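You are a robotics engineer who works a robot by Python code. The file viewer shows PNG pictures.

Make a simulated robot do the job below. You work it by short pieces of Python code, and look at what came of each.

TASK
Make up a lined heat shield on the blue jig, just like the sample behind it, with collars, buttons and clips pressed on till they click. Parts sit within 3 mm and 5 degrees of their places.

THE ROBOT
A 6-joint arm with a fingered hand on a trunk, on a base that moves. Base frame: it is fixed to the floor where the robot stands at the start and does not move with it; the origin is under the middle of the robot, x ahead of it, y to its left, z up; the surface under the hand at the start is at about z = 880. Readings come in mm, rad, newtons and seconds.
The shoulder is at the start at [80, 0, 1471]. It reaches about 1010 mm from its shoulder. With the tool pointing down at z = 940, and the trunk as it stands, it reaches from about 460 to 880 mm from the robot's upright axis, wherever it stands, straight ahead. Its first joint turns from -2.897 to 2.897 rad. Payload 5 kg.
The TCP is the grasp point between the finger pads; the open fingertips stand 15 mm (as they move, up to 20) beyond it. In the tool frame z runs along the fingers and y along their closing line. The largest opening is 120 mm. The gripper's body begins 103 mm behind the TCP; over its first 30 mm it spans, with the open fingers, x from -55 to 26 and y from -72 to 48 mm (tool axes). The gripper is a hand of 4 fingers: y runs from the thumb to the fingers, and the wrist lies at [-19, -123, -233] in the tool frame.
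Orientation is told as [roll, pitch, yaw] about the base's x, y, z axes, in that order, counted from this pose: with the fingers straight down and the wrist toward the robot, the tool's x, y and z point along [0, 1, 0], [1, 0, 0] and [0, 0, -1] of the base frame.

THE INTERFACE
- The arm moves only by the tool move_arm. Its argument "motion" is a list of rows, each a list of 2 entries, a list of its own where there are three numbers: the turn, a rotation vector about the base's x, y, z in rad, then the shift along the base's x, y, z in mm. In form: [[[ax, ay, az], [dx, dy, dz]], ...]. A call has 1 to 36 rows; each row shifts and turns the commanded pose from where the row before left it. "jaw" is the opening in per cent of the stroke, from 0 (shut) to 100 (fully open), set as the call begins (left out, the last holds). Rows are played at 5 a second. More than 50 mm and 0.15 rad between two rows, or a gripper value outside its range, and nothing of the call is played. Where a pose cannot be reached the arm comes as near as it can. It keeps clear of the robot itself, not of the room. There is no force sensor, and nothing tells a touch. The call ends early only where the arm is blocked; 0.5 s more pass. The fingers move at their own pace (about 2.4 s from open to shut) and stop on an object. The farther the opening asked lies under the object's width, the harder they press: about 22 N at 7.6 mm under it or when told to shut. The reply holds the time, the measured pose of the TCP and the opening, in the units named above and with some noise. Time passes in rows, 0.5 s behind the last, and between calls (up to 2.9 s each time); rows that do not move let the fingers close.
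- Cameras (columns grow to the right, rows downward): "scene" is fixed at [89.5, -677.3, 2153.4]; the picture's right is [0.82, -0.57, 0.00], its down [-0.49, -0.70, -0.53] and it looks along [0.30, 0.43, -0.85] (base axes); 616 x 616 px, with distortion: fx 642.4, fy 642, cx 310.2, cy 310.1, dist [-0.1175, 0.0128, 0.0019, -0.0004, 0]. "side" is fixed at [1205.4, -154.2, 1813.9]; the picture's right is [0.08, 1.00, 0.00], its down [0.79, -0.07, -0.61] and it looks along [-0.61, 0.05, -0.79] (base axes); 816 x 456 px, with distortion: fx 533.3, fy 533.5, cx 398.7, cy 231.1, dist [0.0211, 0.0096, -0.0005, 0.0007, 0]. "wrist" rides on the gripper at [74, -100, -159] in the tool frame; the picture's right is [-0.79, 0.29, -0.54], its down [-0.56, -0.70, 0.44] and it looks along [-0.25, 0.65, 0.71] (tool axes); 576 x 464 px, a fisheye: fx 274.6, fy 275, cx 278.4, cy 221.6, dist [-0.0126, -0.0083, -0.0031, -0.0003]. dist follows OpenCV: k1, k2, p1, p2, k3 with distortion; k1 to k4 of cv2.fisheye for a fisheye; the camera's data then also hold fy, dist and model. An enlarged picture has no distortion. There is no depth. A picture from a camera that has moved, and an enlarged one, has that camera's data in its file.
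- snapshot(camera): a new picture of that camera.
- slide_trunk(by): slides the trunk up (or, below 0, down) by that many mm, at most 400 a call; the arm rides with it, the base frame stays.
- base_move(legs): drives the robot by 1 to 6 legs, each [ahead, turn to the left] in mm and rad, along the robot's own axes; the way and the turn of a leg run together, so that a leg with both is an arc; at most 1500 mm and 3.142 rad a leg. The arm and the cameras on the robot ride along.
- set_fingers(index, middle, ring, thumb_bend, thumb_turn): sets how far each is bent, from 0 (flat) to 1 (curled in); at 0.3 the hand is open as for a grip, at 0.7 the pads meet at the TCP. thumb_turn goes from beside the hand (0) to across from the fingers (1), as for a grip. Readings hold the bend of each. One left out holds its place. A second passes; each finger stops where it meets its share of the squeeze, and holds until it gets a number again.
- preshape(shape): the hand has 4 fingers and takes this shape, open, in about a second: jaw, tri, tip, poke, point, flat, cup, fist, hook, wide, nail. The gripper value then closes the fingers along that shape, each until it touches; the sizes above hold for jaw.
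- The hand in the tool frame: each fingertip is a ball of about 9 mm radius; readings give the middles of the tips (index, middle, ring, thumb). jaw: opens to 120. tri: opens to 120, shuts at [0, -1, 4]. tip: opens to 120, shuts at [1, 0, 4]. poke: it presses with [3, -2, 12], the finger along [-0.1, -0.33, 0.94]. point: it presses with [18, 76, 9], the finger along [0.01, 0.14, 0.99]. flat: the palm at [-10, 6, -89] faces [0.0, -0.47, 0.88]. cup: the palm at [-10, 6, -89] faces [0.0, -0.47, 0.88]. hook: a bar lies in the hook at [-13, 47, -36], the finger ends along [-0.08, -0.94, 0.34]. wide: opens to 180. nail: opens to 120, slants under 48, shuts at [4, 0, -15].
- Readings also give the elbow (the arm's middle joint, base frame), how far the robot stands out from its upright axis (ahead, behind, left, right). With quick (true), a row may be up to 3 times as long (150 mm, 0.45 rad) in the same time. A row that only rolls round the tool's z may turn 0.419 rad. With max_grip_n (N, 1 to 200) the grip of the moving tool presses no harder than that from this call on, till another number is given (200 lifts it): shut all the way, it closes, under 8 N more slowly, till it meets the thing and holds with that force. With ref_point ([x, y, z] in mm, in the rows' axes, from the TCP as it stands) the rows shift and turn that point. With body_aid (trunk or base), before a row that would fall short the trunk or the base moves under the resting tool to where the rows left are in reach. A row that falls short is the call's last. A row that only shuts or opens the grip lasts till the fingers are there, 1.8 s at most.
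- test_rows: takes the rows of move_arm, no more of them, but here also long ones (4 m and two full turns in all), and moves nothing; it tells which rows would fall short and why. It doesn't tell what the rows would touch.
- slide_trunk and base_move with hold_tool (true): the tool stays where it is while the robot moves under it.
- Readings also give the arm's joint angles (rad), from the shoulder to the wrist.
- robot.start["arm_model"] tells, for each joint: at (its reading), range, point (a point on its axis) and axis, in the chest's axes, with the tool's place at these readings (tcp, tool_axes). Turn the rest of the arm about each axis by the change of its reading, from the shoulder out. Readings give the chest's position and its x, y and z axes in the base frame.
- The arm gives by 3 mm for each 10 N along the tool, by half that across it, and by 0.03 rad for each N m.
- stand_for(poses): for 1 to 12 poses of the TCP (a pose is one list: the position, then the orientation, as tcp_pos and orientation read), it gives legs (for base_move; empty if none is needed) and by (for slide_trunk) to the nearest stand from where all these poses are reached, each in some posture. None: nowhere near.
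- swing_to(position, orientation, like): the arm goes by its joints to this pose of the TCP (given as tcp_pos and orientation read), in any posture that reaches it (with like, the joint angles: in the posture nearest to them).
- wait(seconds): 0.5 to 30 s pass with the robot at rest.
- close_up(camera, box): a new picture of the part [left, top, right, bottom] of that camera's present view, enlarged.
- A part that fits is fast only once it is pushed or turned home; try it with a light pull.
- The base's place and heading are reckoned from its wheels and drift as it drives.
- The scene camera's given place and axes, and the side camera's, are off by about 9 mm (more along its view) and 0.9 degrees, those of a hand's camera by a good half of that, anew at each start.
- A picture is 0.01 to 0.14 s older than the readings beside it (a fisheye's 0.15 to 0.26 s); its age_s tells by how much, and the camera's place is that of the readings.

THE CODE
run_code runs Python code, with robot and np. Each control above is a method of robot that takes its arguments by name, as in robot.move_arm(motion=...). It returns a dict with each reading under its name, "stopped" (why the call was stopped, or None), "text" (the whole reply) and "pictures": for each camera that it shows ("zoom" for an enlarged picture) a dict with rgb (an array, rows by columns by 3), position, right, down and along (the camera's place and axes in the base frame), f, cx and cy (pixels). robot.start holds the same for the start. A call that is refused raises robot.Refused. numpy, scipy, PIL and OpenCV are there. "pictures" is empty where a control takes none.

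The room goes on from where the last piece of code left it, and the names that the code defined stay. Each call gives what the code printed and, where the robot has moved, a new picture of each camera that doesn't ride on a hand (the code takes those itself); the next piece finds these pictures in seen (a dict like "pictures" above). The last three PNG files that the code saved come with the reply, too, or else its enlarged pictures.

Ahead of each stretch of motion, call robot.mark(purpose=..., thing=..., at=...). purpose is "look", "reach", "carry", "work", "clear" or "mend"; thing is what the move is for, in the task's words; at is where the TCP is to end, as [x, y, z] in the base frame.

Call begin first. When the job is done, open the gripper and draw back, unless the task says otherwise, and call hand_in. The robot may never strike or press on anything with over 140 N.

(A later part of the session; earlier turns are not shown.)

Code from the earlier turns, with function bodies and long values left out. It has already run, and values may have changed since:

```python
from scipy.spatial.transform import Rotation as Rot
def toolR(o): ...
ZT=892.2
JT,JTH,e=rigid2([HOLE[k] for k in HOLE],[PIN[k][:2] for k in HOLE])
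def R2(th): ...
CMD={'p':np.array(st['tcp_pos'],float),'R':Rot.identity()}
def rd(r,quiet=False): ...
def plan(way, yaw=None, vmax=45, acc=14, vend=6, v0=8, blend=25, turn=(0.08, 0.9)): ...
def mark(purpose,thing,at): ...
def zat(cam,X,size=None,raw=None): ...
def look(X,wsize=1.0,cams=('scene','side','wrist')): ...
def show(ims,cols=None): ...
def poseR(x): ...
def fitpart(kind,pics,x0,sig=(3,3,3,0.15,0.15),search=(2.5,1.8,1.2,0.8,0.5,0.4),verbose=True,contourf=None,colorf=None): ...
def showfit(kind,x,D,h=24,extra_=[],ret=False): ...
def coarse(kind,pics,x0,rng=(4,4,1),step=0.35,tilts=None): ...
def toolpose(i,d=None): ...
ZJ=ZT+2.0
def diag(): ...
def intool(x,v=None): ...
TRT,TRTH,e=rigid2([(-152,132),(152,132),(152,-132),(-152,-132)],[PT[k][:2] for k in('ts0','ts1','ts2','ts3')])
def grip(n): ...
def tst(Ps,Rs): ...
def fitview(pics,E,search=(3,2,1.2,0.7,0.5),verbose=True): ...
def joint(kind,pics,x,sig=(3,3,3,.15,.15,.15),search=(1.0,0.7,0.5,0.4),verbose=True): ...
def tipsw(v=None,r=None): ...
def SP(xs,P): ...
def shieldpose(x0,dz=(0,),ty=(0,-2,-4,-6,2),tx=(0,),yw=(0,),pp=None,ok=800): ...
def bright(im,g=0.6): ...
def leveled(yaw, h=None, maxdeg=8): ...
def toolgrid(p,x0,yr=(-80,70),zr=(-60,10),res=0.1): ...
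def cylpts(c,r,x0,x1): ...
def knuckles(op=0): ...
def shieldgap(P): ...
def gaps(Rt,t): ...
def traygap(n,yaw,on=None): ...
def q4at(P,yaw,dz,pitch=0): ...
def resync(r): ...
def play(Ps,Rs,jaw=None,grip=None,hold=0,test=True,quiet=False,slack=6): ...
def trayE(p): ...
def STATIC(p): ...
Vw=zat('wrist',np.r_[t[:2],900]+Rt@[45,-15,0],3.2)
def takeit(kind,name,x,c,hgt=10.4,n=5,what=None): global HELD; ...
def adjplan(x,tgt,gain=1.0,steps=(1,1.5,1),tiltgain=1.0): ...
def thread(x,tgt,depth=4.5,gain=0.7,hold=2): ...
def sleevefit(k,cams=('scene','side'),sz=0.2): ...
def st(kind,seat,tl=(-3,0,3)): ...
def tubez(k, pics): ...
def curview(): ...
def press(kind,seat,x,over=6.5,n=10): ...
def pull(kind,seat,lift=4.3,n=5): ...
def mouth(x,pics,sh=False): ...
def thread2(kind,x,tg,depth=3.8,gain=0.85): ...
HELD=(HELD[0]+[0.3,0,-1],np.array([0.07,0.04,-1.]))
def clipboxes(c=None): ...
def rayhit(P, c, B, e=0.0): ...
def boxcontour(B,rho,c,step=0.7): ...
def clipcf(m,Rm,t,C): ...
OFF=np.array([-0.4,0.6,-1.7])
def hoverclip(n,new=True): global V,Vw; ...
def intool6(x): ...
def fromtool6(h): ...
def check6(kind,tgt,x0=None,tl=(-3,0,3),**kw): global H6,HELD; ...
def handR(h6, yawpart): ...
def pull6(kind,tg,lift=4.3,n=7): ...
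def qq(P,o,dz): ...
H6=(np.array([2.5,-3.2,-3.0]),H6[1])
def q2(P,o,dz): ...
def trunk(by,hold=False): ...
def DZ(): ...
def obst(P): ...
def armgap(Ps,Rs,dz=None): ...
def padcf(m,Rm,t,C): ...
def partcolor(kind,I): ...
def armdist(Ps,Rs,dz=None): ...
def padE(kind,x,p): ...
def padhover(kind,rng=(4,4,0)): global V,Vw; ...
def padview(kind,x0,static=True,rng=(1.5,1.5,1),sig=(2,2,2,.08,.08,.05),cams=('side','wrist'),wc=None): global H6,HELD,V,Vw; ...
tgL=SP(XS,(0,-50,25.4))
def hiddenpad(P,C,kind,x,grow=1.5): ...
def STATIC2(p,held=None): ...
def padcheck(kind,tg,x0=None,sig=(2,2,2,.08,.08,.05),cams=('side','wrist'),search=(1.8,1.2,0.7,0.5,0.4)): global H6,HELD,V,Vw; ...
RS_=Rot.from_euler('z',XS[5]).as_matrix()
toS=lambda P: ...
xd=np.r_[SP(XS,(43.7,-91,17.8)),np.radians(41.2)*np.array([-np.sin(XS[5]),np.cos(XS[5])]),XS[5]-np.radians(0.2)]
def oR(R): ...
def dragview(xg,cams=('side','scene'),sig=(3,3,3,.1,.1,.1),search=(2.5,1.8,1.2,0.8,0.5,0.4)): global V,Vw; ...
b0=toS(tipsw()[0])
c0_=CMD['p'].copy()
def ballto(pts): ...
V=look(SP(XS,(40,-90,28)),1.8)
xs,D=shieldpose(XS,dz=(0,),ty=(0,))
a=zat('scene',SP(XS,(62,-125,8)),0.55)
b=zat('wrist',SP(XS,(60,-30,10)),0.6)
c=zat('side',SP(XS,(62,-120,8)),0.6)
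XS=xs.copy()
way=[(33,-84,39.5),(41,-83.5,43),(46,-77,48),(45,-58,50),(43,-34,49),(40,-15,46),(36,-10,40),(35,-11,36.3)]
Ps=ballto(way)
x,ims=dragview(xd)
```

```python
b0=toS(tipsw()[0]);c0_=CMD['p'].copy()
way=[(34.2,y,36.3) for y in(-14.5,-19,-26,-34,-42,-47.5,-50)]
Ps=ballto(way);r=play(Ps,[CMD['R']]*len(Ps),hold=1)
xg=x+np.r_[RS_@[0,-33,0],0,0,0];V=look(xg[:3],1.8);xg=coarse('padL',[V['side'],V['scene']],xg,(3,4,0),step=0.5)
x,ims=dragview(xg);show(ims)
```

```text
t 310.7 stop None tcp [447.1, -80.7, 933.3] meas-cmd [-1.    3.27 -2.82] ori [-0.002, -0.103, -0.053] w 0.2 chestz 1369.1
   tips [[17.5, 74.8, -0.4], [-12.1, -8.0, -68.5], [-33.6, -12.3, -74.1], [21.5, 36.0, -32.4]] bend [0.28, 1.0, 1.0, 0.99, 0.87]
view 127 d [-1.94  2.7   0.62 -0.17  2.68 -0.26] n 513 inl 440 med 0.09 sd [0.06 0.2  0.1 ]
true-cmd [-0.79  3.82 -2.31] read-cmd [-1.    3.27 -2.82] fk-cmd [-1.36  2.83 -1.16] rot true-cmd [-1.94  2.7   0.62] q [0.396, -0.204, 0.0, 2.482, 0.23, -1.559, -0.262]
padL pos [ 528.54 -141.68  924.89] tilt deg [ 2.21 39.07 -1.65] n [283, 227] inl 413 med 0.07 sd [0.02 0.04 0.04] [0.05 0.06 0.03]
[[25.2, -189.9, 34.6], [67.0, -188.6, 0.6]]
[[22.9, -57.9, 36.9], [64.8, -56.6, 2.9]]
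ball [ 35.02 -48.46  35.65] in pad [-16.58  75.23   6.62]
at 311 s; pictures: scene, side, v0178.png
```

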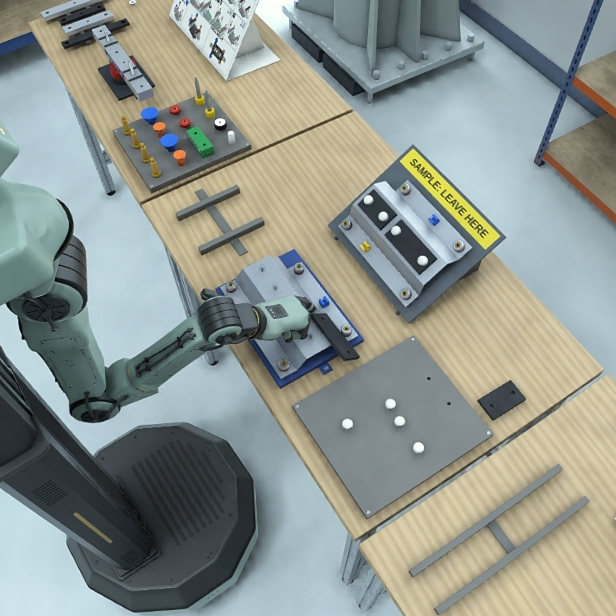

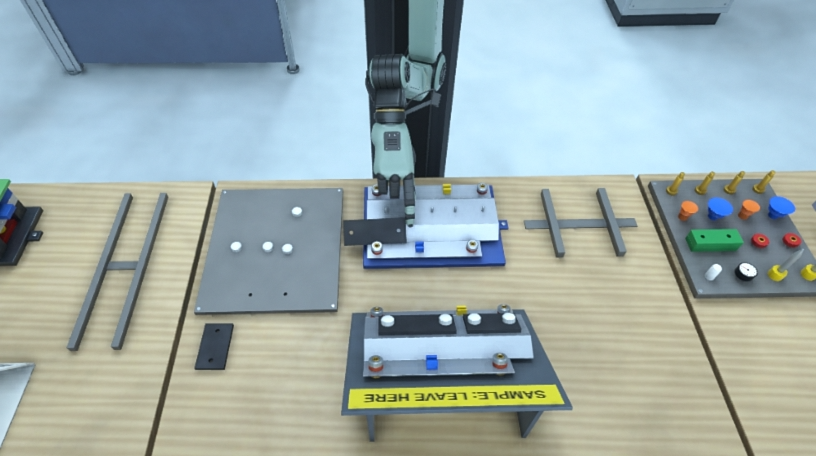

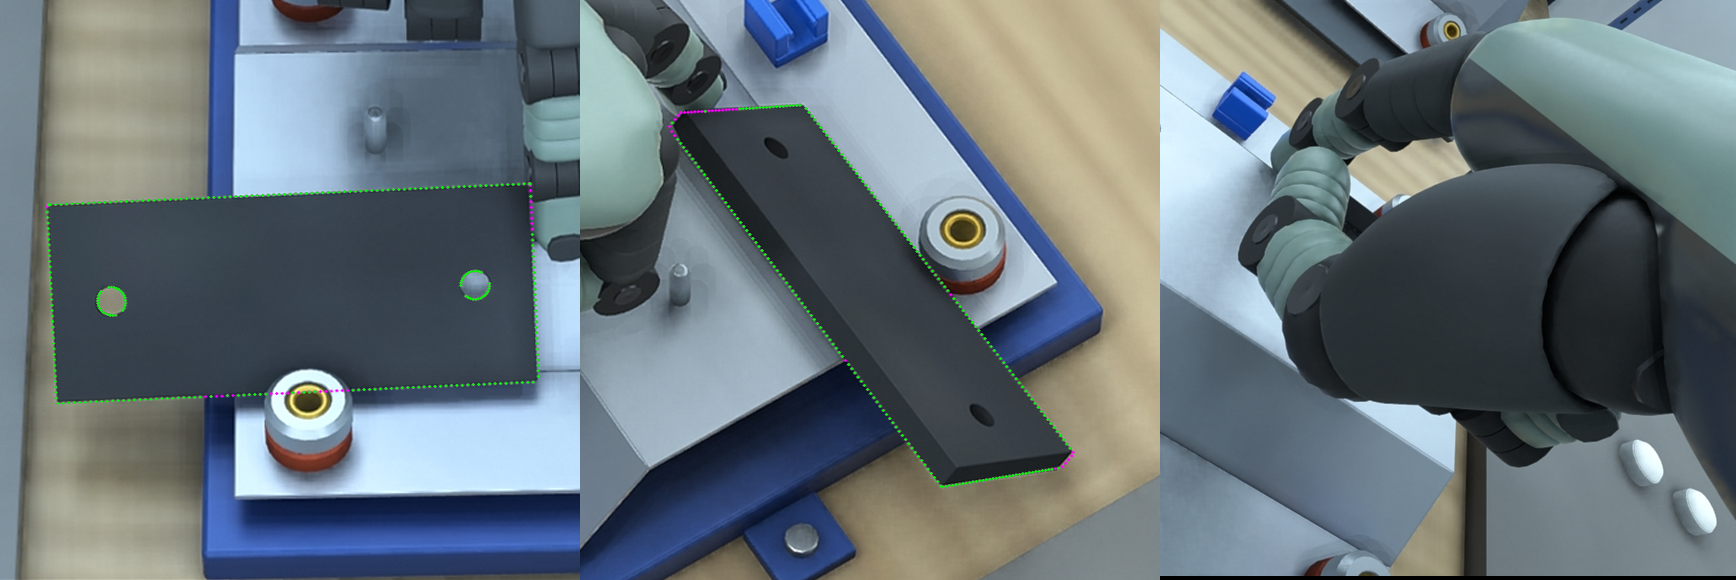

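```python
xp=x.copy();Rm=poseR(xp)
RP=Rot.from_matrix(Rm);TP=xp[:3]+Rm@[0,-45.5,3.8+3.5]
print(oR(RP),TP,toS(TP))
for dz in(10,30,50): print(dz,q2(TP,oR(RP),dz),q2(TP+[-15,0,28],oR(RP),dz),q2(tgL+[0,-45,12],(0,0,-3),dz))
mark('mend','long pad',TP)
p0=CMD['p'].copy();play([p0+[0,2.5,1.5],p0+[0,5,7]],[CMD['R']]*2,test=False,quiet=True)
trunk(127)
r=rd(robot.preshape(shape='tri'))
x,D=fitpart('padL',[zat('side',xp[:3],1.0),zat('scene',xp[:3],1.0)],xp,sig=(3,3,3,.1,.1,.1));xp=x.copy()
```

```text
[ 1.28 39.12 -1.2 ] [ 531.55 -187.41  929.76] [  50.36 -168.75   23.62]
10 ok q2 0.44 q4 1.42 q6 -1.90 ex 272 ok q2 0.42 q4 1.53 q6 -1.99 ex 265 ok q2 -0.13 q4 2.13 q6 -1.39 ex 66
30 ok q2 0.44 q4 1.37 q6 -1.84 ex 270 ok q2 0.41 q4 1.49 q6 -1.94 ex 261 ok q2 -0.15 q4 2.08 q6 -1.33 ex 60
50 ok q2 0.43 q4 1.32 q6 -1.79 ex 268 ok q2 0.40 q4 1.44 q6 -1.89 ex 258 ok q2 -0.16 q4 2.03 q6 -1.27 ex 56
t 313.6 stop None tcp [447.8, -77.5, 1067.3] meas-cmd [-0.3   1.47 -2.82] ori [-0.002, -0.102, -0.054] w 0.2 chestz 1497.0
   tips [[17.5, 74.8, -0.4], [-12.1, -8.0, -68.5], [-33.6, -12.3, -74.1], [21.5, 36.0, -32.4]] bend [0.28, 1.0, 1.0, 0.99, 0.87]
t 314.5 stop None tcp [447.8, -77.6, 1067.8] meas-cmd [-0.3   1.37 -2.32] ori [-0.002, -0.102, -0.053] w 111.0 chestz 1497.1
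   tips [[10.4, 67.3, 4.2], [-9.1, 60.4, 6.6], [-33.0, -9.2, -67.6], [2.4, -63.8, 3.6]] bend [0.31, 0.36, 0.96, 0.32, 0.97]
padL pos [ 528.55 -141.84  924.87] tilt deg [ 2.19 39.07 -1.68] n [290, 228] inl 417 med 0.07 sd [0.02 0.04 0.04] [0.05 0.06 0.03]
at 315 s; pictures: scene, side, 1189_zoom.png, 1190_zoom.png
```

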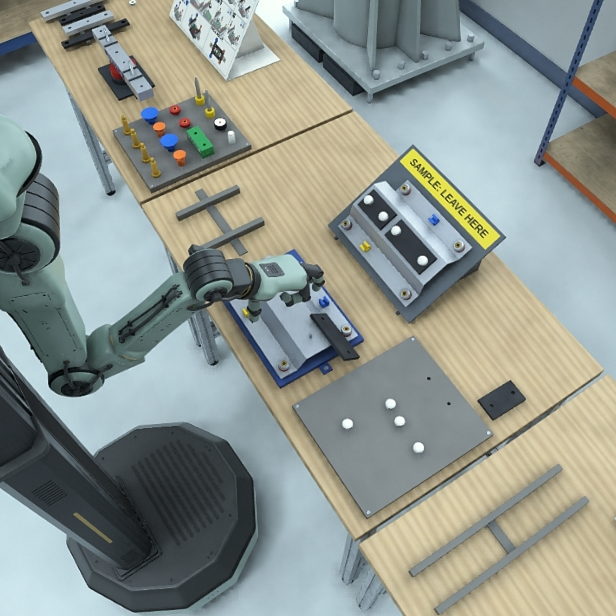

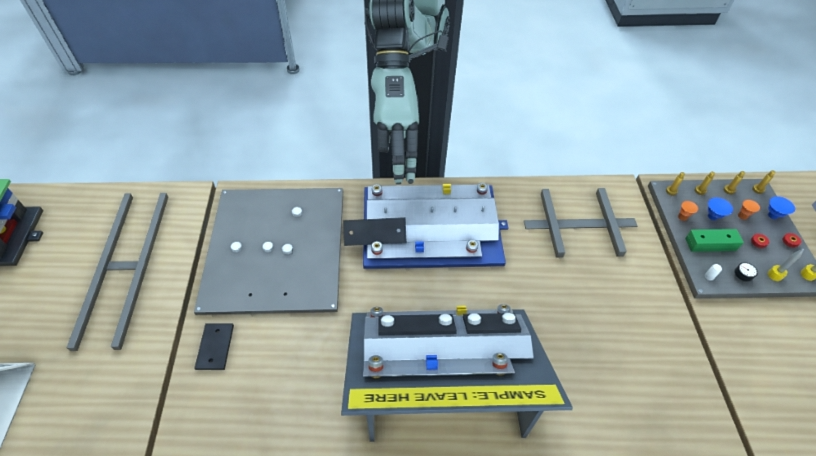

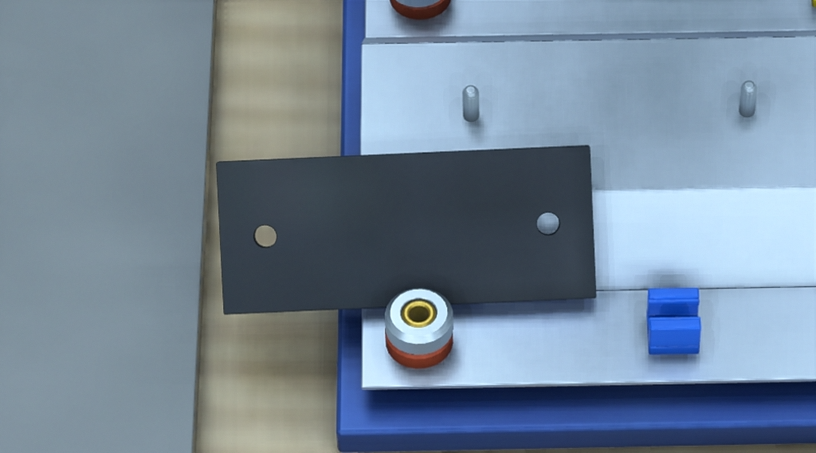

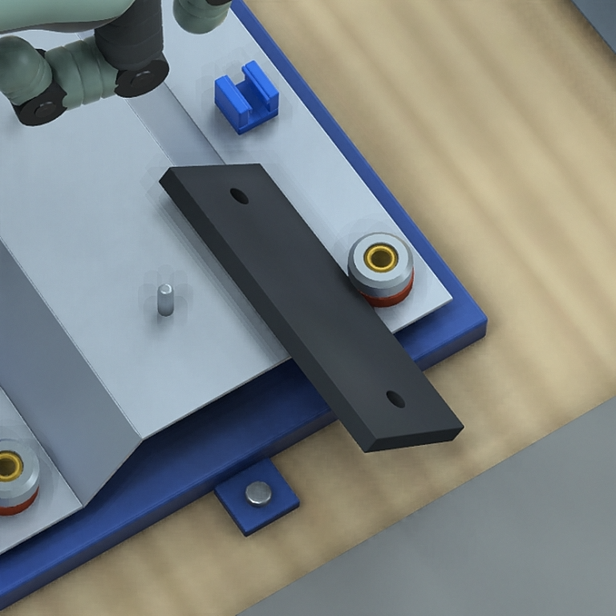

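```python
Rm=poseR(xp);RP=Rot.from_matrix(Rm);nP=Rm[:,2]
TP=xp[:3]+Rm@[0,-47.3,7.3];OFFP=np.array([-0.6,1.8,-2.2])
T=TP+nP*19-OFFP
Ps,Rs=plan([TP+nP*85+[-15,0,15],T],RP,blend=[(60,45)],v0=6,acc=9,vend=3,vmax=30,turn=(0.0,0.75));print(len(Ps),tst(Ps,Rs),armgap(Ps,Rs))
tp=np.array([[10,40,4.2],[-9,40,5],[2,-40,3.6],[0,70,-40]])
for P,R_ in zip(Ps,Rs): print(toS(P+OFF+tp@(R_.as_matrix()@toolR([0,0,0])).T).round().tolist())
r=play(Ps,Rs,jaw=52,hold=2)
def endview(xg,sig=(2,2,2,.05,.05,.05),cams=('side','scene','wrist')):
    global V,Vw,H6,HELD
    Rt,t=toolpose(curview());V=look(xg[:3],2.0);Vw=zat('wrist',SP(XS,(10,-70,15)),3.2)
    fitview([Vw,V['wrist']],STATIC2(Vw,('padL',xg)))
    x,D=joint('padL',[V[c] for c in cams[::-1]],xg,sig=sig,search=(1.5,1,0.7,0.5,0.4));diag();Rm=poseR(x);H6=intool6(x);HELD=intool(x)
    print('tips in pad',(tipsw()[[0,1,3]]-x[:3])@Rm,'in shield',toS(tipsw()[[0,1,3]]),'pad in tool',H6[0]);return x,showfit('padL',x,D,h=80,ret=True)
x,ims=endview(xp);show(ims)
```

```text
11 every row is in reach [(355, np.float64(2.47), np.float64(-1.62)), (318, np.float64(2.41), np.float64(-1.7)), (293, np.float64(2.3), np.float64(-1.81)), (238, np.float64(2.14), np.float64(-1.91)), (217, np.float64(1.95), np.float64(-1.98)), (203, np.float64(1.74), np.float64(-2.01)), (198, np.float64(1.49), np.float64(-2.01)), (181, np.float64(1.38), np.float64(-1.94)), (180, np.float64(1.37), np.float64(-1.9)), (173, np.float64(1.36), np.float64(-1.88)), (171, np.float64(1.36), np.float64(-1.88))]
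[[5.0, -58.0, 159.0], [6.0, -77.0, 158.0], [-74.0, -66.0, 154.0], [32.0, -68.0, 206.0]]
[[16.0, -67.0, 152.0], [16.0, -86.0, 151.0], [-64.0, -75.0, 151.0], [46.0, -77.0, 196.0]]
[[32.0, -81.0, 139.0], [32.0, -100.0, 138.0], [-47.0, -89.0, 148.0], [67.0, -91.0, 180.0]]
[[52.0, -98.0, 124.0], [52.0, -117.0, 123.0], [-25.0, -107.0, 143.0], [92.0, -108.0, 160.0]]
[[71.0, -116.0, 109.0], [71.0, -135.0, 108.0], [-3.0, -125.0, 139.0], [115.0, -126.0, 139.0]]
[[89.0, -134.0, 94.0], [89.0, -153.0, 93.0], [20.0, -143.0, 133.0], [137.0, -143.0, 118.0]]
[[102.0, -150.0, 72.0], [102.0, -169.0, 71.0], [39.0, -160.0, 120.0], [153.0, -160.0, 89.0]]
[[103.0, -160.0, 44.0], [103.0, -179.0, 43.0], [42.0, -170.0, 94.0], [155.0, -169.0, 59.0]]
[[96.0, -161.0, 24.0], [96.0, -180.0, 23.0], [35.0, -171.0, 75.0], [148.0, -170.0, 39.0]]
[[92.0, -161.0, 13.0], [92.0, -180.0, 12.0], [30.0, -171.0, 64.0], [143.0, -170.0, 28.0]]
[[91.0, -161.0, 11.0], [91.0, -180.0, 10.0], [29.0, -171.0, 61.0], [142.0, -170.0, 26.0]]
t 317.6 stop None tcp [542.6, -187.6, 943.3] meas-cmd [-1.45  4.23 -3.37] ori [0.021, 0.686, -0.023] w 63.1 chestz 1497.1
   tips [[11.0, 39.2, 5.1], [-11.7, 40.9, 4.7], [-33.8, -8.1, -65.2], [-0.5, -42.1, 4.4]] bend [0.49, 0.49, 0.95, 0.49, 1.0]
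view 128 d [-0.55  3.73  1.1  -0.09  1.14 -0.8 ] n 1501 inl 1385 med 0.01 sd [0.04 0.04 0.04]
padL pos [ 528.52 -142.09  924.82] tilt [ 2.12 39.24 -1.68] n [259, 171, 179] inl 521 med 0.08 sd [0.02 0.04 0.04] view moved [0.05 0.27 0.18]
true-cmd [-0.77  2.79 -2.88] read-cmd [-1.45  4.23 -3.37] fk-cmd [-2.12  3.54 -3.57] rot true-cmd [-0.63  3.62  1.13] q [0.394, 0.469, 0.0, 1.36, 0.002, -1.873, -0.358]
tips in pad [[ 39.4  -35.07  20.49]
 [ 41.12 -57.77  20.89]
 [-41.89 -46.64  21.24]] in shield [[  89.04 -157.84    9.05]
 [  91.01 -180.49    7.92]
 [  26.82 -171.27   60.92]] pad in tool [46.11 -0.16 25.61]
at 318 s; pictures: scene, side, v0179.png
```

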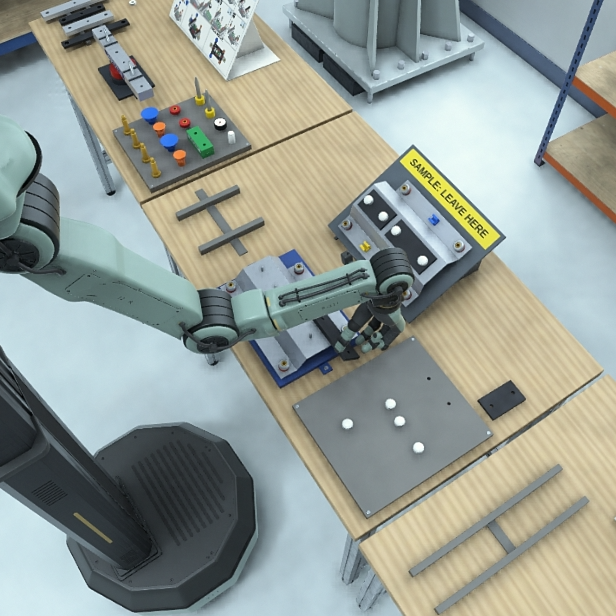

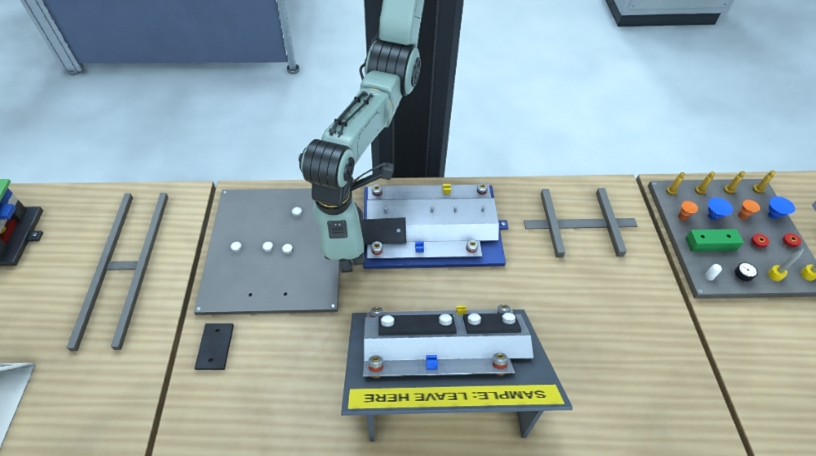

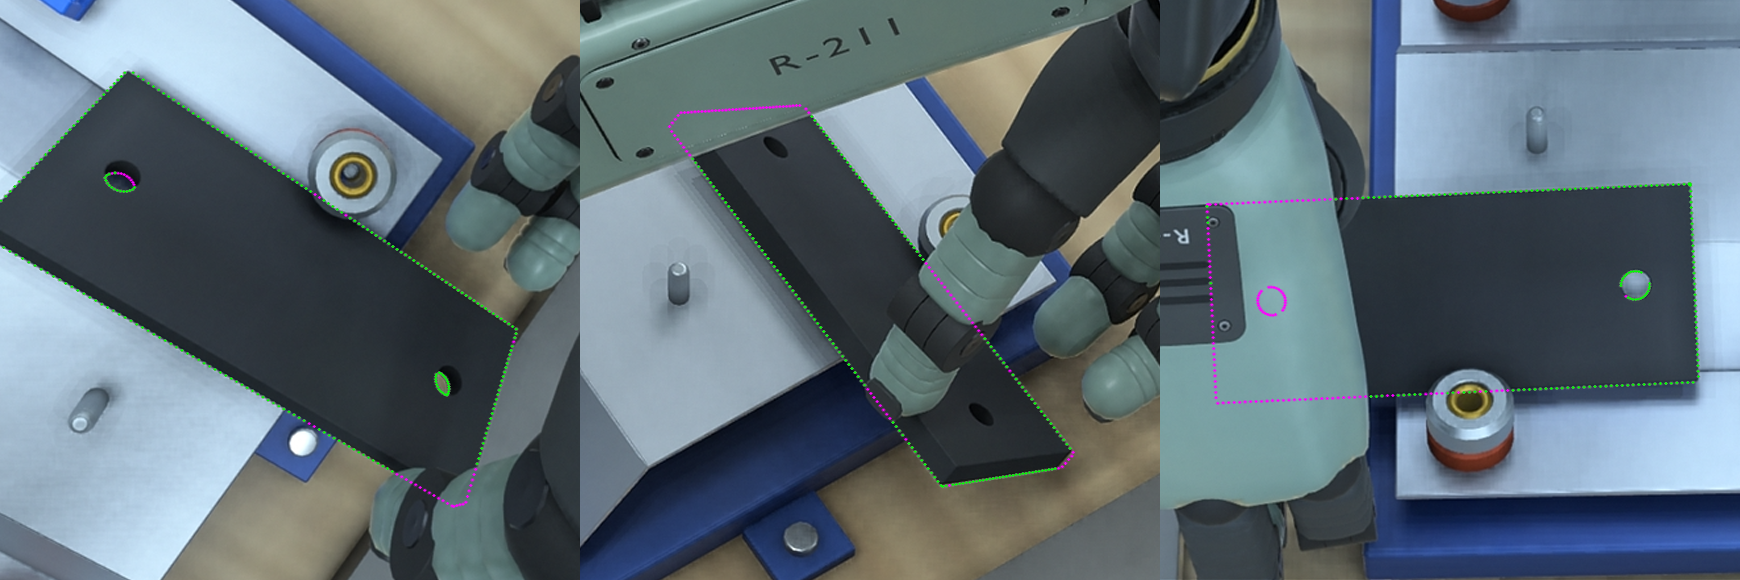

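```python
xp=x.copy();Rm=poseR(xp);d=Rm@np.array([0.2,-1.0,-17.5])
for b in tipsw()[[0,1,3]]+d:
    l=R2(-JTH)@(b[:2]-JT);print('jig frame',l,b[2]-ZJ,'gap to jig edge',np.hypot(max(-150-l[1],0),max(b[2]-ZJ,0))-9,'tray',R2(-TRTH)@(b[:2]-TRT),b[2]-ZT)
p0=CMD['p'].copy();Ps=[p0+Rm@np.array([0.2,-1.0,0])*a+Rm[:,2]*-z for a,z in((.6,3),(1,9),(1,14.5),(1,17.5))]
r=play(Ps,[CMD['R']]*4,hold=2,test=False)
x,ims=endview(xp);show(ims)
```

```text
jig frame [  77.44 -159.41] 7.323027965360211 gap to jig edge 2.9233841852687696 tray [ 27.45 180.65] 9.323027965360211
jig frame [  79.5  -182.06] 6.190906114714494 gap to jig edge 23.6475514438565 tray [ 29.5 158. ] 8.190906114714494
jig frame [  15.28 -173.09] 59.19234331582004 gap to jig edge 54.536092001321165 tray [-34.72 166.98] 61.19234331582004
t 318.9 stop None tcp [533.2, -190.2, 931.9] meas-cmd [ 0.1   2.04 -1.09] ori [0.021, 0.686, -0.023] w 63.1 chestz 1497.1
   tips [[11.0, 39.2, 5.1], [-11.7, 40.9, 4.7], [-33.8, -8.1, -65.2], [-0.5, -42.1, 4.4]] bend [0.49, 0.49, 0.95, 0.49, 1.0]
view 129 d [-0.74  3.25  0.88  0.12  1.23 -0.55] n 1406 inl 1332 med 0.04 sd [0.04 0.04 0.04]
padL pos [ 528.49 -142.06  924.81] tilt [ 2.07 39.41 -1.67] n [259, 139, 183] inl 488 med 0.08 sd [0.03 0.04 0.05] view moved [-0.02  0.15  0.14]
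true-cmd [-0.24  2.22 -1.86] read-cmd [ 0.1   2.04 -1.09] fk-cmd [-0.14  2.39 -2.  ] rot true-cmd [-0.79  3.04  0.91] q [0.403, 0.443, 0.0, 1.367, 0.002, -1.852, -0.368]
tips in pad [[ 39.38 -36.65   4.27]
 [ 41.1  -59.35   4.66]
 [-41.91 -48.2    4.73]] in shield [[  78.71 -159.37   -3.6 ]
 [  80.68 -182.02   -4.73]
 [  16.46 -172.78   48.23]] pad in tool [47.67 -0.17  9.29]
at 319 s; pictures: scene, side, v0180.png
```

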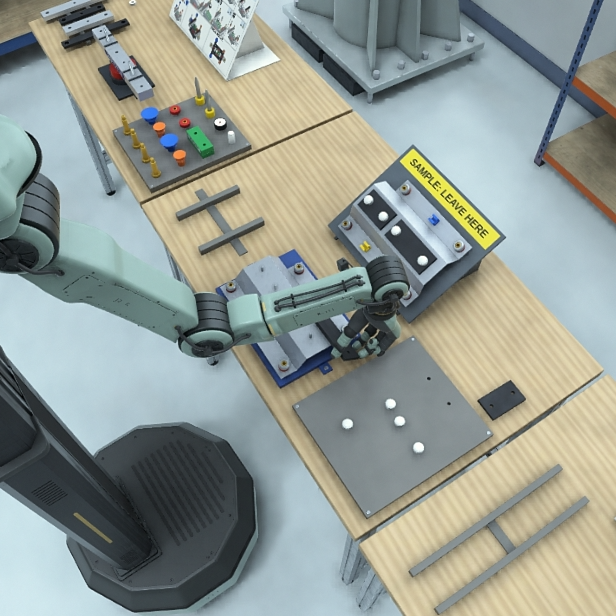

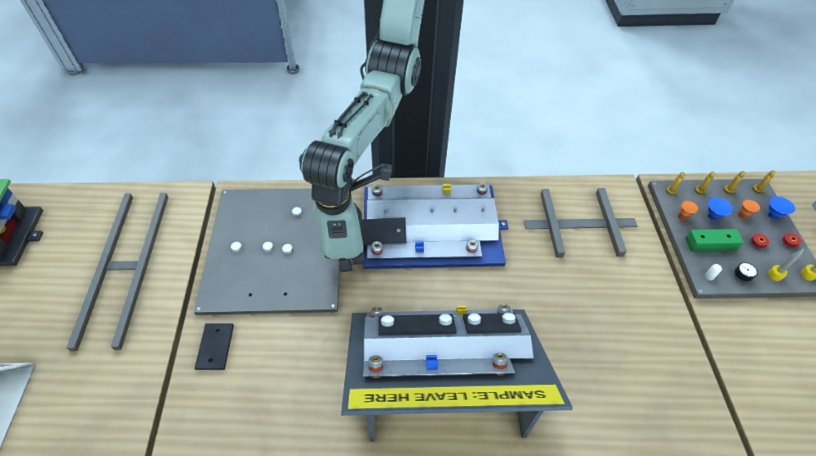

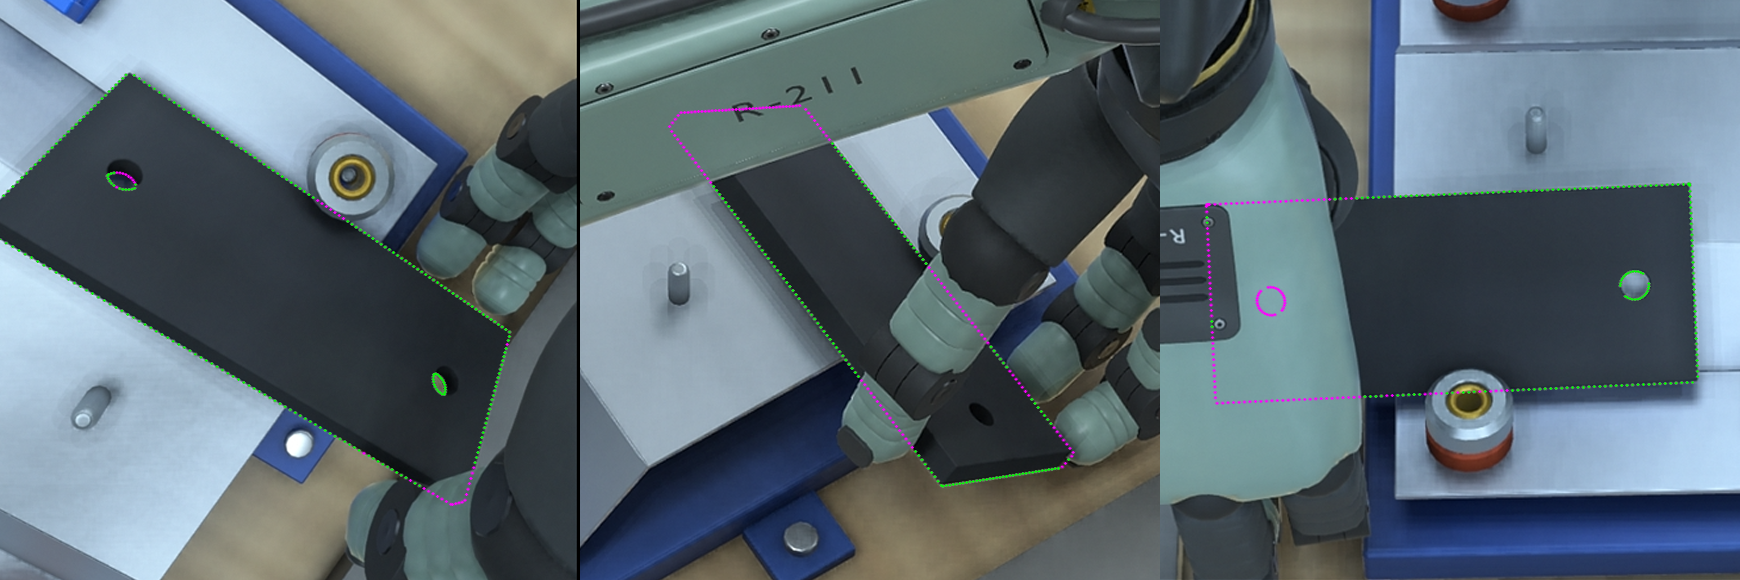

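```python
p0=CMD['p'].copy();r=play([p0-Rm[:,2]*1.4],[CMD['R']],test=False,quiet=True)
r=grip(12)
x,ims=endview(xp,sig=(3,3,3,.08,.08,.08));show(ims)
```

```text
t 320.5 stop None tcp [532.3, -188.8, 929.8] meas-cmd [ 0.09  3.39 -2.1 ] ori [0.021, 0.686, -0.023] w 49.5 chestz 1497.1
   tips [[10.8, 31.4, 5.1], [-10.2, 31.8, 3.9], [-33.1, -8.9, -66.8], [-0.3, -37.2, 3.3]] bend [0.55, 0.55, 0.96, 0.53, 1.0]
view 130 d [-0.83  3.3   0.93  0.53  0.86 -0.28] n 1321 inl 1230 med 0.04 sd [0.04 0.04 0.04]
padL pos [ 527.37 -142.17  926.11] tilt [ 2.06 38.94 -2.02] n [211, 125, 177] inl 351 med 0.13 sd [0.03 0.04 0.05] view moved [-0.14  0.    0.18]
true-cmd [ 0.04  2.04 -1.9 ] read-cmd [ 0.09  3.39 -2.1 ] fk-cmd [-0.33  2.85 -2.51] rot true-cmd [-0.84  3.01  0.96] q [0.403, 0.44, 0.0, 1.367, 0.002, -1.85, -0.367]
tips in pad [[ 33.77 -36.7    2.43]
 [ 34.32 -57.7    3.61]
 [-34.74 -48.26   4.58]] in shield [[  72.08 -159.92    0.21]
 [  73.52 -180.9     0.55]
 [  20.34 -172.64   44.86]] pad in tool [47.73 -2.12  7.73]
at 321 s; pictures: scene, side, v0181.png
```

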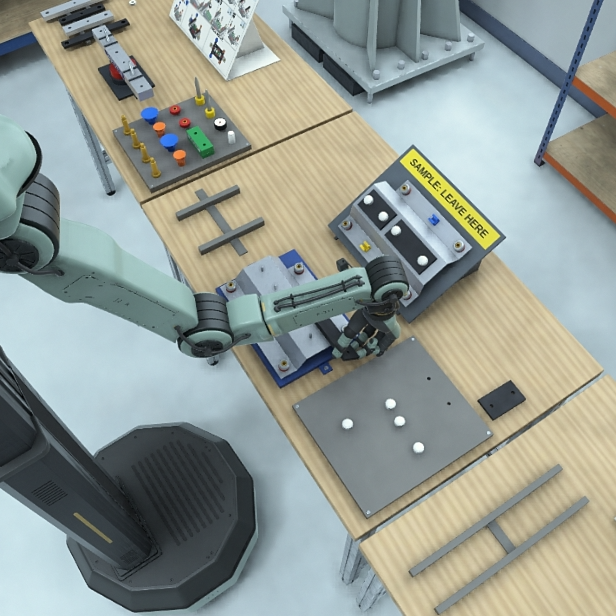

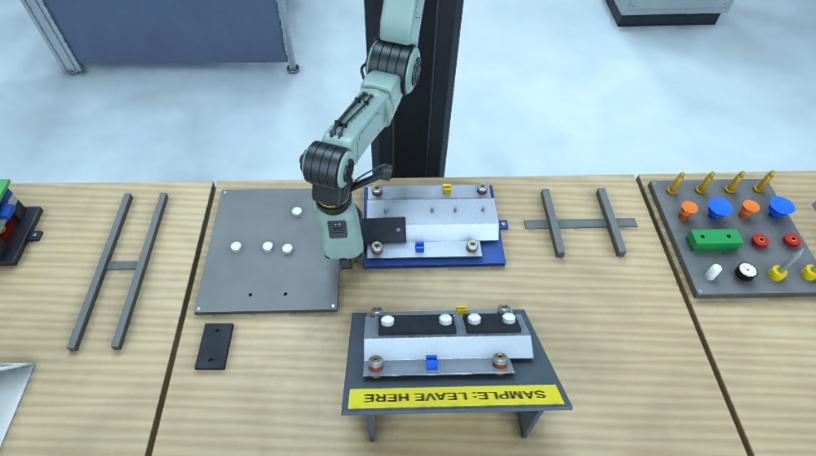

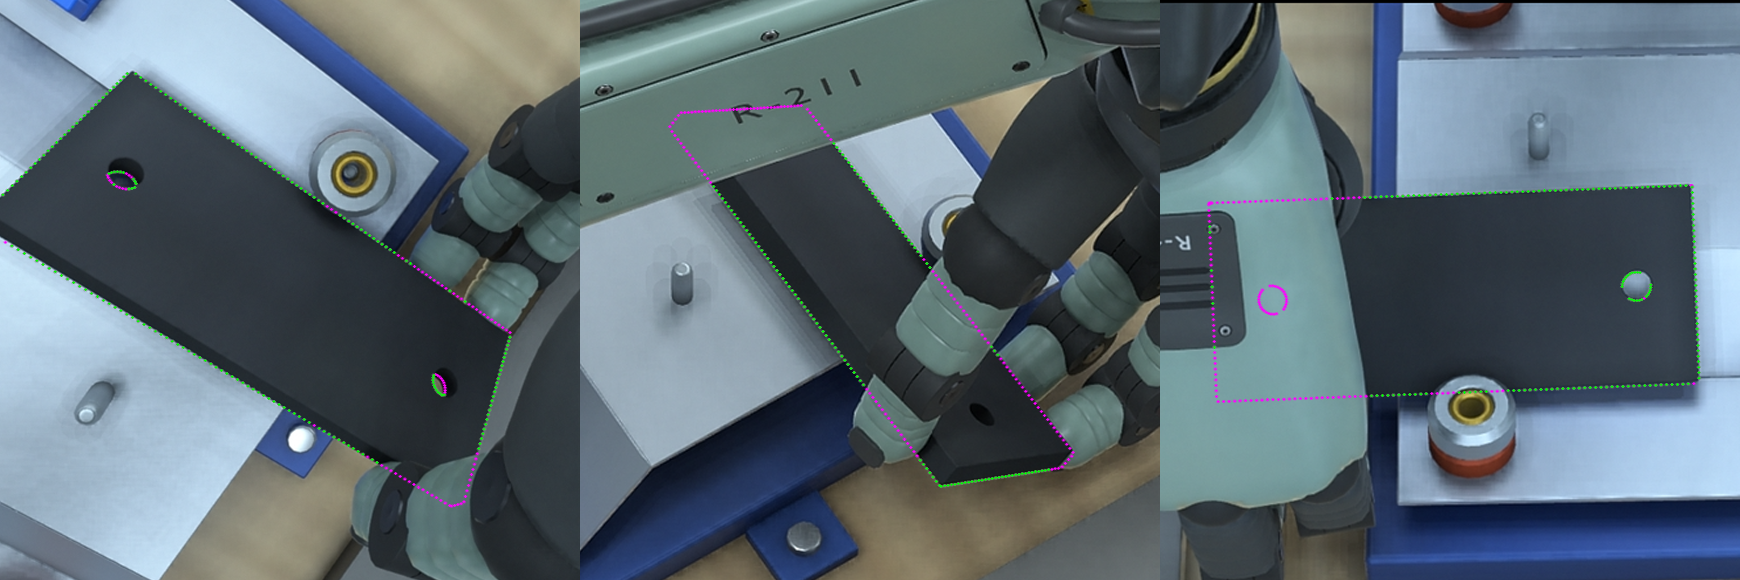

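```python
def handfor6(Xp_,Rp_,h6,off):
    Rt=Rp_@h6[1].T;return Xp_-Rt@h6[0]-off,Rot.from_matrix(Rt@toolR([0,0,0]).T)
mark('mend','long pad',SP(XS,(0,-98,38)))
p0=CMD['p'].copy();Ps=[p0+RS_@np.array(v,float) for v in((-1.8,0,2.2),(-5,0,7.5),(-7.5,0,13))]
r=play(Ps,[CMD['R']]*3,hold=1,test=False)
x,ims=endview(x+np.r_[RS_@[-7.5,0,13],0,0,0],sig=(3,3,3,.08,.08,.08));show(ims)
```

```text
t 321.8 stop None tcp [524.9, -190.4, 941.9] meas-cmd [ 0.18  1.4  -3.  ] ori [0.021, 0.686, -0.023] w 47.2 chestz 1497.1
   tips [[10.8, 31.4, 5.1], [-10.7, 32.1, 5.1], [-33.1, -5.9, -76.5], [0.5, -35.3, 4.1]] bend [0.55, 0.55, 1.0, 0.54, 1.0]
view 131 d [-1.24  1.82  0.72 -0.31  0.76 -0.64] n 1483 inl 1336 med 0.02 sd [0.04 0.04 0.03]
padL pos [ 519.54 -142.36  937.52] tilt [ 1.25 38.85 -1.85] n [206, 129, 186] inl 435 med 0.09 sd [0.03 0.04 0.05] view moved [0.13 0.28 0.11]
true-cmd [-0.51  1.71 -2.65] read-cmd [ 0.18  1.4  -3.  ] fk-cmd [-0.71  2.32 -3.17] rot true-cmd [-1.33  1.85  0.75] q [0.408, 0.426, 0.0, 1.426, 0.0, -1.895, -0.374]
tips in pad [[ 33.15 -36.44   2.43]
 [ 34.02 -57.93   2.14]
 [-33.46 -47.28   3.7 ]] in shield [[  64.08 -160.28   12.48]
 [  65.   -181.76   11.71]
 [  13.24 -172.13   55.27]] pad in tool [47.46 -1.44  8.23]
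at 322 s; pictures: scene, side, v0182.png
```

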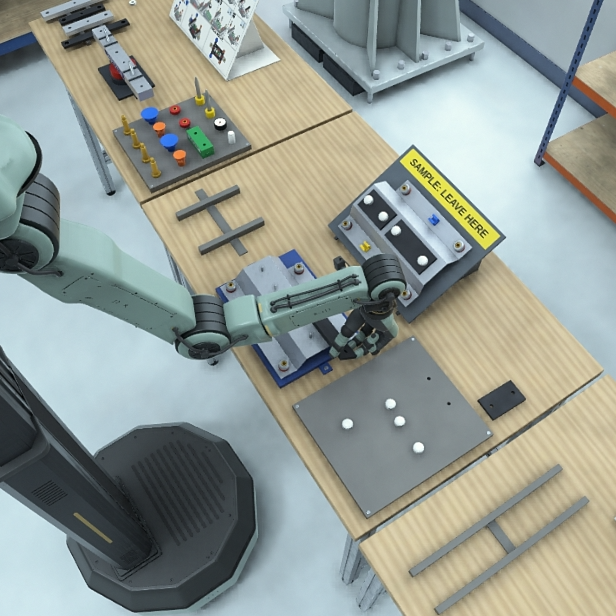

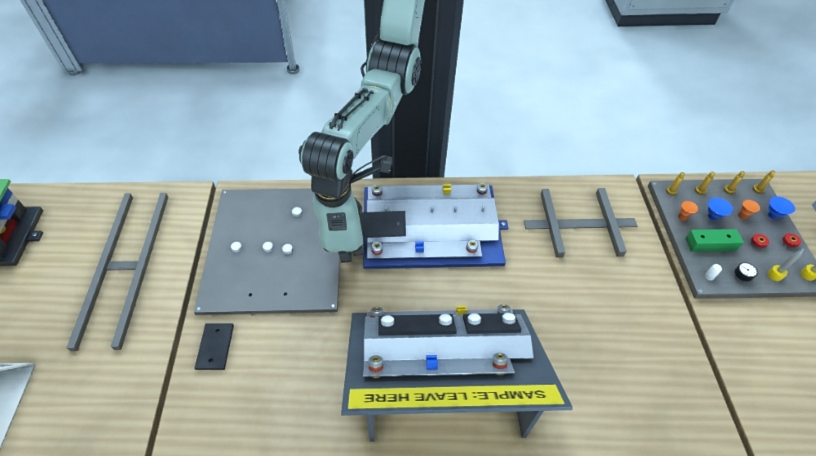

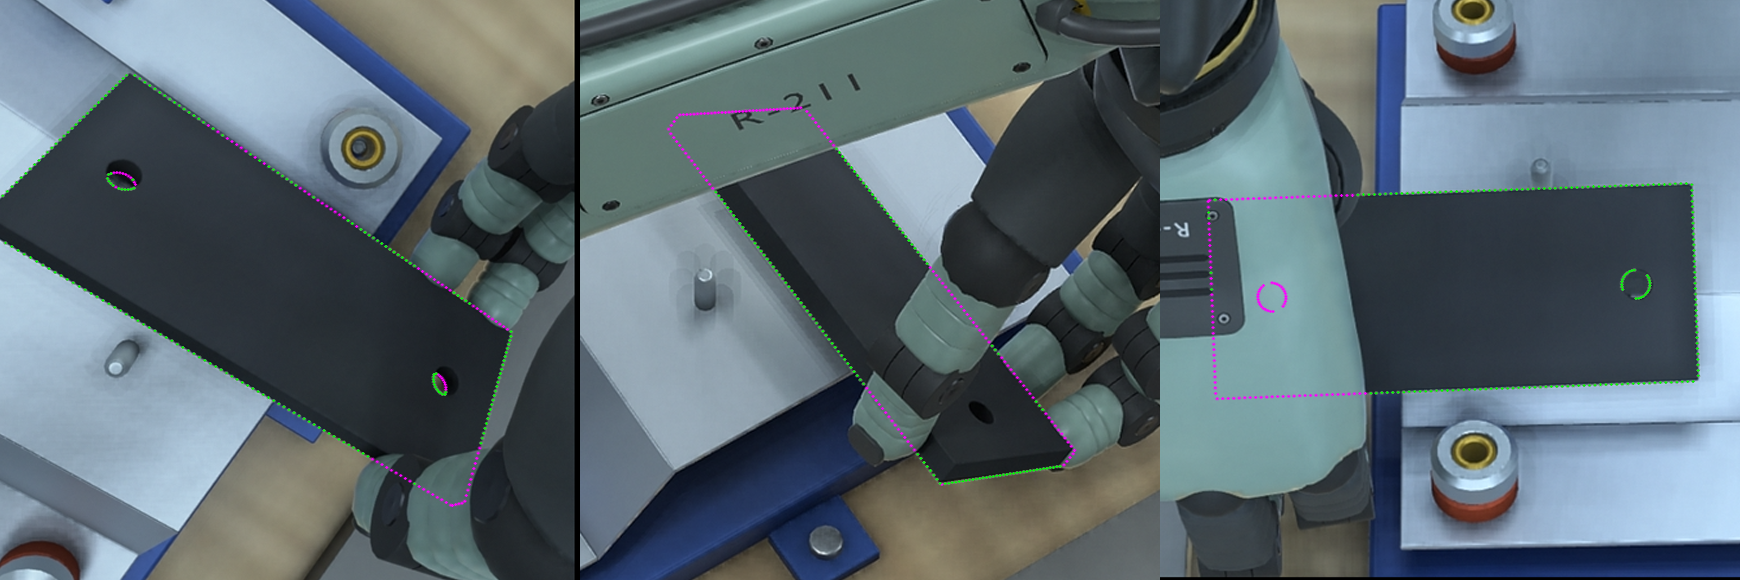

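```python
tgL=SP(XS,(0,-50,25.4));Rt,t=toolpose(curview());off0=t-CMD['p'];Rerr=Rot.from_matrix(Rt@toolR([0,0,0]).T)*CMD['R'].inv()
s0=toS(x[:3]);R0=Rot.from_matrix(poseR(x));R1=Rot.from_matrix(RS_:=Rot.from_euler('z',XS[5]).as_matrix());dr=(R1*R0.inv()).as_rotvec();print(s0)
key=np.array([[0,*s0,0],[1,s0[0]-1.5,s0[1]+.3,s0[2]+4.5,.04],[2,s0[0]-4,s0[1]+2,s0[2]+12,.17],[3,27,-116,50,.35],[4,21,-106,55,.54],[5,14,-93,57,.73],[6,8,-78,57,.88],[7,3,-64,55.5,.97],[8,.6,-54,52.5,1],[9,0,-50.4,48.7,1],[10,0,-50,46.6,1]])
Ps=[];Rs=[]
for k_ in key[1:]:
    Rq=(Rot.from_rotvec(dr*k_[4])*R0).as_matrix();Xq=SP(XS,k_[1:4]);P,R_=handfor6(Xq,Rq,H6,off0+(np.array([-.5,1.9,-2.2])-off0)*k_[4]);Ps.append(P);Rs.append(Rerr.inv()*R_)
    print([toS(Xq+Rq@v).round().tolist() for v in([-27,66,0],[27,66,0],[-27,-66,0],[34,-37,3],[-34,-47,3])])
print(tst(Ps,Rs),armgap(Ps,Rs))
r=play(Ps,Rs,hold=3)
x,ims=padcheck('padL',tgL,sig=(3,3,3,.08,.08,.05),search=(2.5,1.8,1.2,0.7,0.5,0.4));show(ims)
```

```text
[  36.03 -124.39   31.39]
[[12.0, -59.0, 52.0], [55.0, -58.0, 19.0], [15.0, -191.0, 52.0], [64.0, -160.0, 18.0], [10.0, -172.0, 59.0]]
[[8.0, -57.0, 58.0], [54.0, -56.0, 29.0], [10.0, -189.0, 58.0], [63.0, -159.0, 28.0], [6.0, -170.0, 64.0]]
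[[2.0, -50.0, 61.0], [50.0, -50.0, 38.0], [4.0, -182.0, 62.0], [60.0, -153.0, 38.0], [-2.0, -163.0, 67.0]]
[[-5.0, -40.0, 63.0], [46.0, -40.0, 47.0], [-4.0, -172.0, 63.0], [55.0, -143.0, 47.0], [-10.0, -153.0, 68.0]]
[[-13.0, -27.0, 62.0], [40.0, -27.0, 52.0], [-12.0, -159.0, 62.0], [48.0, -130.0, 54.0], [-19.0, -140.0, 66.0]]
[[-19.0, -12.0, 59.0], [35.0, -12.0, 55.0], [-19.0, -144.0, 59.0], [42.0, -115.0, 57.0], [-26.0, -125.0, 63.0]]
[[-24.0, 2.0, 56.0], [30.0, 2.0, 55.0], [-24.0, -130.0, 56.0], [37.0, -101.0, 58.0], [-31.0, -111.0, 59.0]]
[[-26.0, 12.0, 52.0], [28.0, 12.0, 52.0], [-26.0, -120.0, 52.0], [35.0, -91.0, 55.0], [-33.0, -101.0, 55.0]]
[[-27.0, 16.0, 49.0], [27.0, 16.0, 49.0], [-27.0, -116.0, 49.0], [34.0, -87.0, 52.0], [-34.0, -97.0, 52.0]]
[[-27.0, 16.0, 47.0], [27.0, 16.0, 47.0], [-27.0, -116.0, 47.0], [34.0, -87.0, 50.0], [-34.0, -97.0, 50.0]]
every row is in reach [(165, np.float64(1.48), np.float64(-1.9)), (177, np.float64(1.6), np.float64(-1.89)), (187, np.float64(1.74), np.float64(-1.84)), (199, np.float64(1.88), np.float64(-1.76)), (210, np.float64(2.0), np.float64(-1.66)), (211, np.float64(2.07), np.float64(-1.55)), (213, np.float64(2.12), np.float64(-1.47)), (208, np.float64(2.13), np.float64(-1.43)), (205, np.float64(2.13), np.float64(-1.41)), (203, np.float64(2.12), np.float64(-1.41))]
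t 324.5 stop None tcp [485.7, -113.7, 961.3] meas-cmd [-1.24  1.97 -1.21] ori [0.016, 0.011, -0.046] w 47.3 chestz 1497.1
   tips [[10.8, 31.4, 5.1], [-10.7, 32.1, 5.1], [-33.8, -5.1, -79.0], [0.0, -36.1, 3.1]] bend [0.55, 0.55, 1.0, 0.55, 1.0]
view 132 d [-1.64  7.39  1.41 -0.46  1.48  0.13] n 830 inl 689 med 0.13 sd [0.06 0.16 0.1 ]
padL pos [485.88 -66.29 953.46] tilt [ 0.09  2.1  -2.34] n [241, 191] inl 375 med 0.09 sd [0.08 0.05 0.1 ] view moved [ 0.15  0.04 -0.03]
true-cmd [-1.    2.34 -1.4 ] read-cmd [-1.24  1.97 -1.21] fk-cmd [-2.37  2.66 -2.61] rot true-cmd [-1.86  8.13  1.38] q [0.429, -0.126, 0.0, 2.124, 0.237, -1.408, -0.344]
in tool [46.88 -2.19  8.28] centre err [-1.35 -0.11 21.92] yaw err 0.86 hand dz 0.30
  hole -1 [-0.6  -0.14 21.92]
  hole 1 [-2.1  -0.07 21.93]
at 325 s; pictures: scene, side, v0183.png
```

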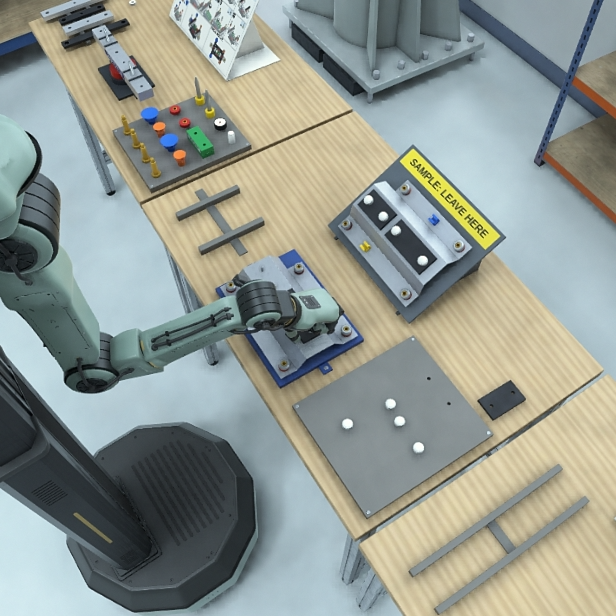

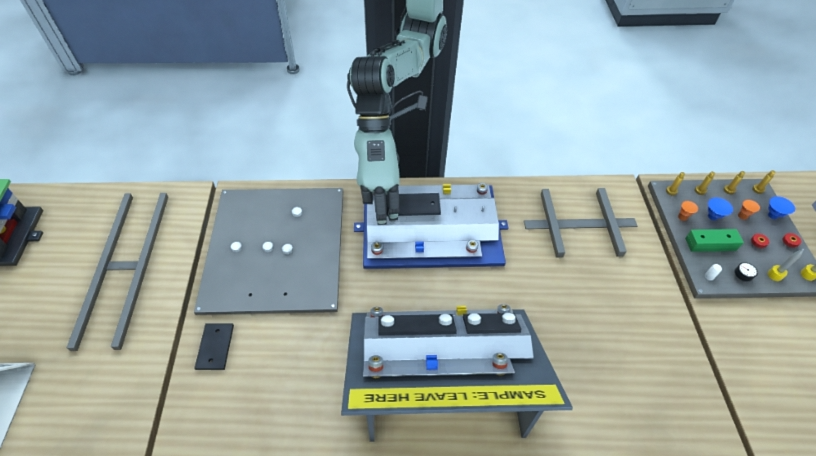

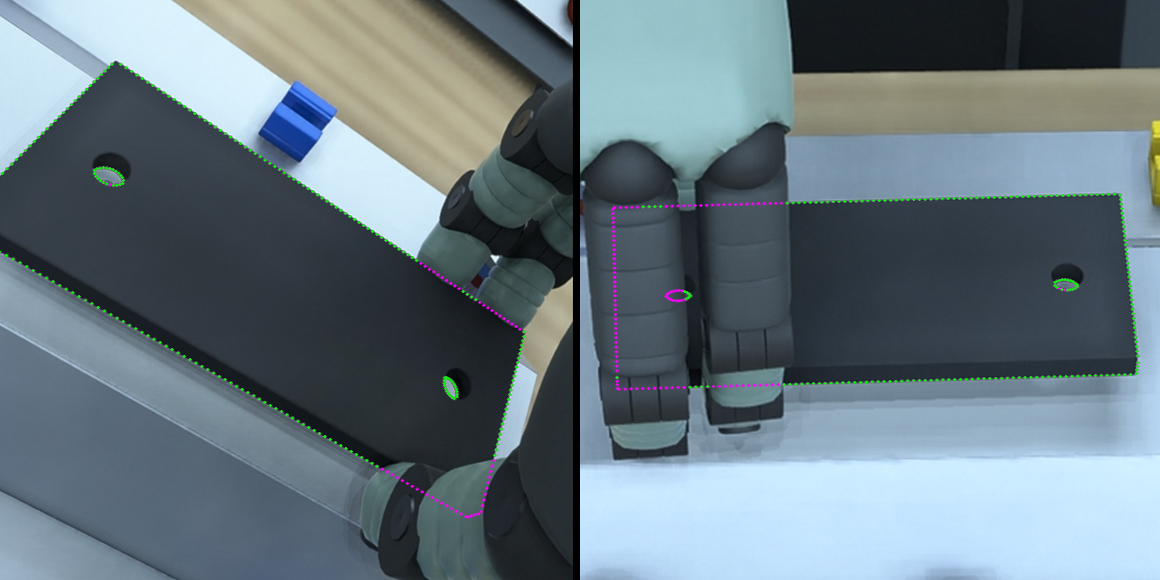

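```python
def adj6(x,tgt,gain=0.9,steps=(1,1.5,1),rg=0.9,yaw=None):
    Rt,t=toolpose(curview());dr=(Rot.from_euler('z',XS[5] if yaw is None else yaw)*Rot.from_matrix(poseR(x)).inv()).as_rotvec()*rg
    s=np.cumsum(steps)/np.sum(steps);d=(tgt-x[:3])*[gain,gain,1];arm=t-x[:3]
    return [CMD['p']+d*[u,u,u**1.5]+Rot.from_rotvec(dr*u).apply(arm)-arm for u in s],[Rot.from_rotvec(dr*u)*CMD['R'] for u in s]
Ps,Rs=adj6(x,tgL+[0,0,17.8]);r=play(Ps,Rs,hold=2,test=False)
x,ims=padcheck('padL',tgL);show(ims)
```

```text
t 325.6 stop None tcp [488.0, -112.7, 956.6] meas-cmd [ 0.73  2.86 -1.86] ori [0.015, -0.027, -0.061] w 47.3 chestz 1497.1
   tips [[10.8, 31.4, 5.1], [-10.7, 32.1, 5.1], [-33.8, -5.1, -79.0], [0.0, -36.1, 3.1]] bend [0.55, 0.55, 1.0, 0.55, 1.0]
view 133 d [-4.19 -0.89  1.62  0.26  1.16 -0.35] n 801 inl 623 med 0.15 sd [0.06 0.17 0.11]
padL pos [488.2  -66.03 948.75] tilt [-0.12 -0.   -3.07] n [237, 194] inl 348 med 0.11 sd [0.08 0.05 0.1 ] view moved [0.13 0.34 0.12]
true-cmd [ 0.2   2.54 -1.94] read-cmd [ 0.73  2.86 -1.86] fk-cmd [-0.38  3.17 -2.31] rot true-cmd [-5.54  0.09  1.46] q [0.429, -0.152, 0.0, 2.122, 0.243, -1.34, -0.342]
in tool [46.88 -2.33  8.14] centre err [ 0.97  0.16 17.22] yaw err 0.13 hand dz -0.24
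  hole -1 [ 1.08  0.15 17.32]
  hole 1 [ 0.85  0.16 17.11]
at 326 s; pictures: scene, side, v0184.png
```

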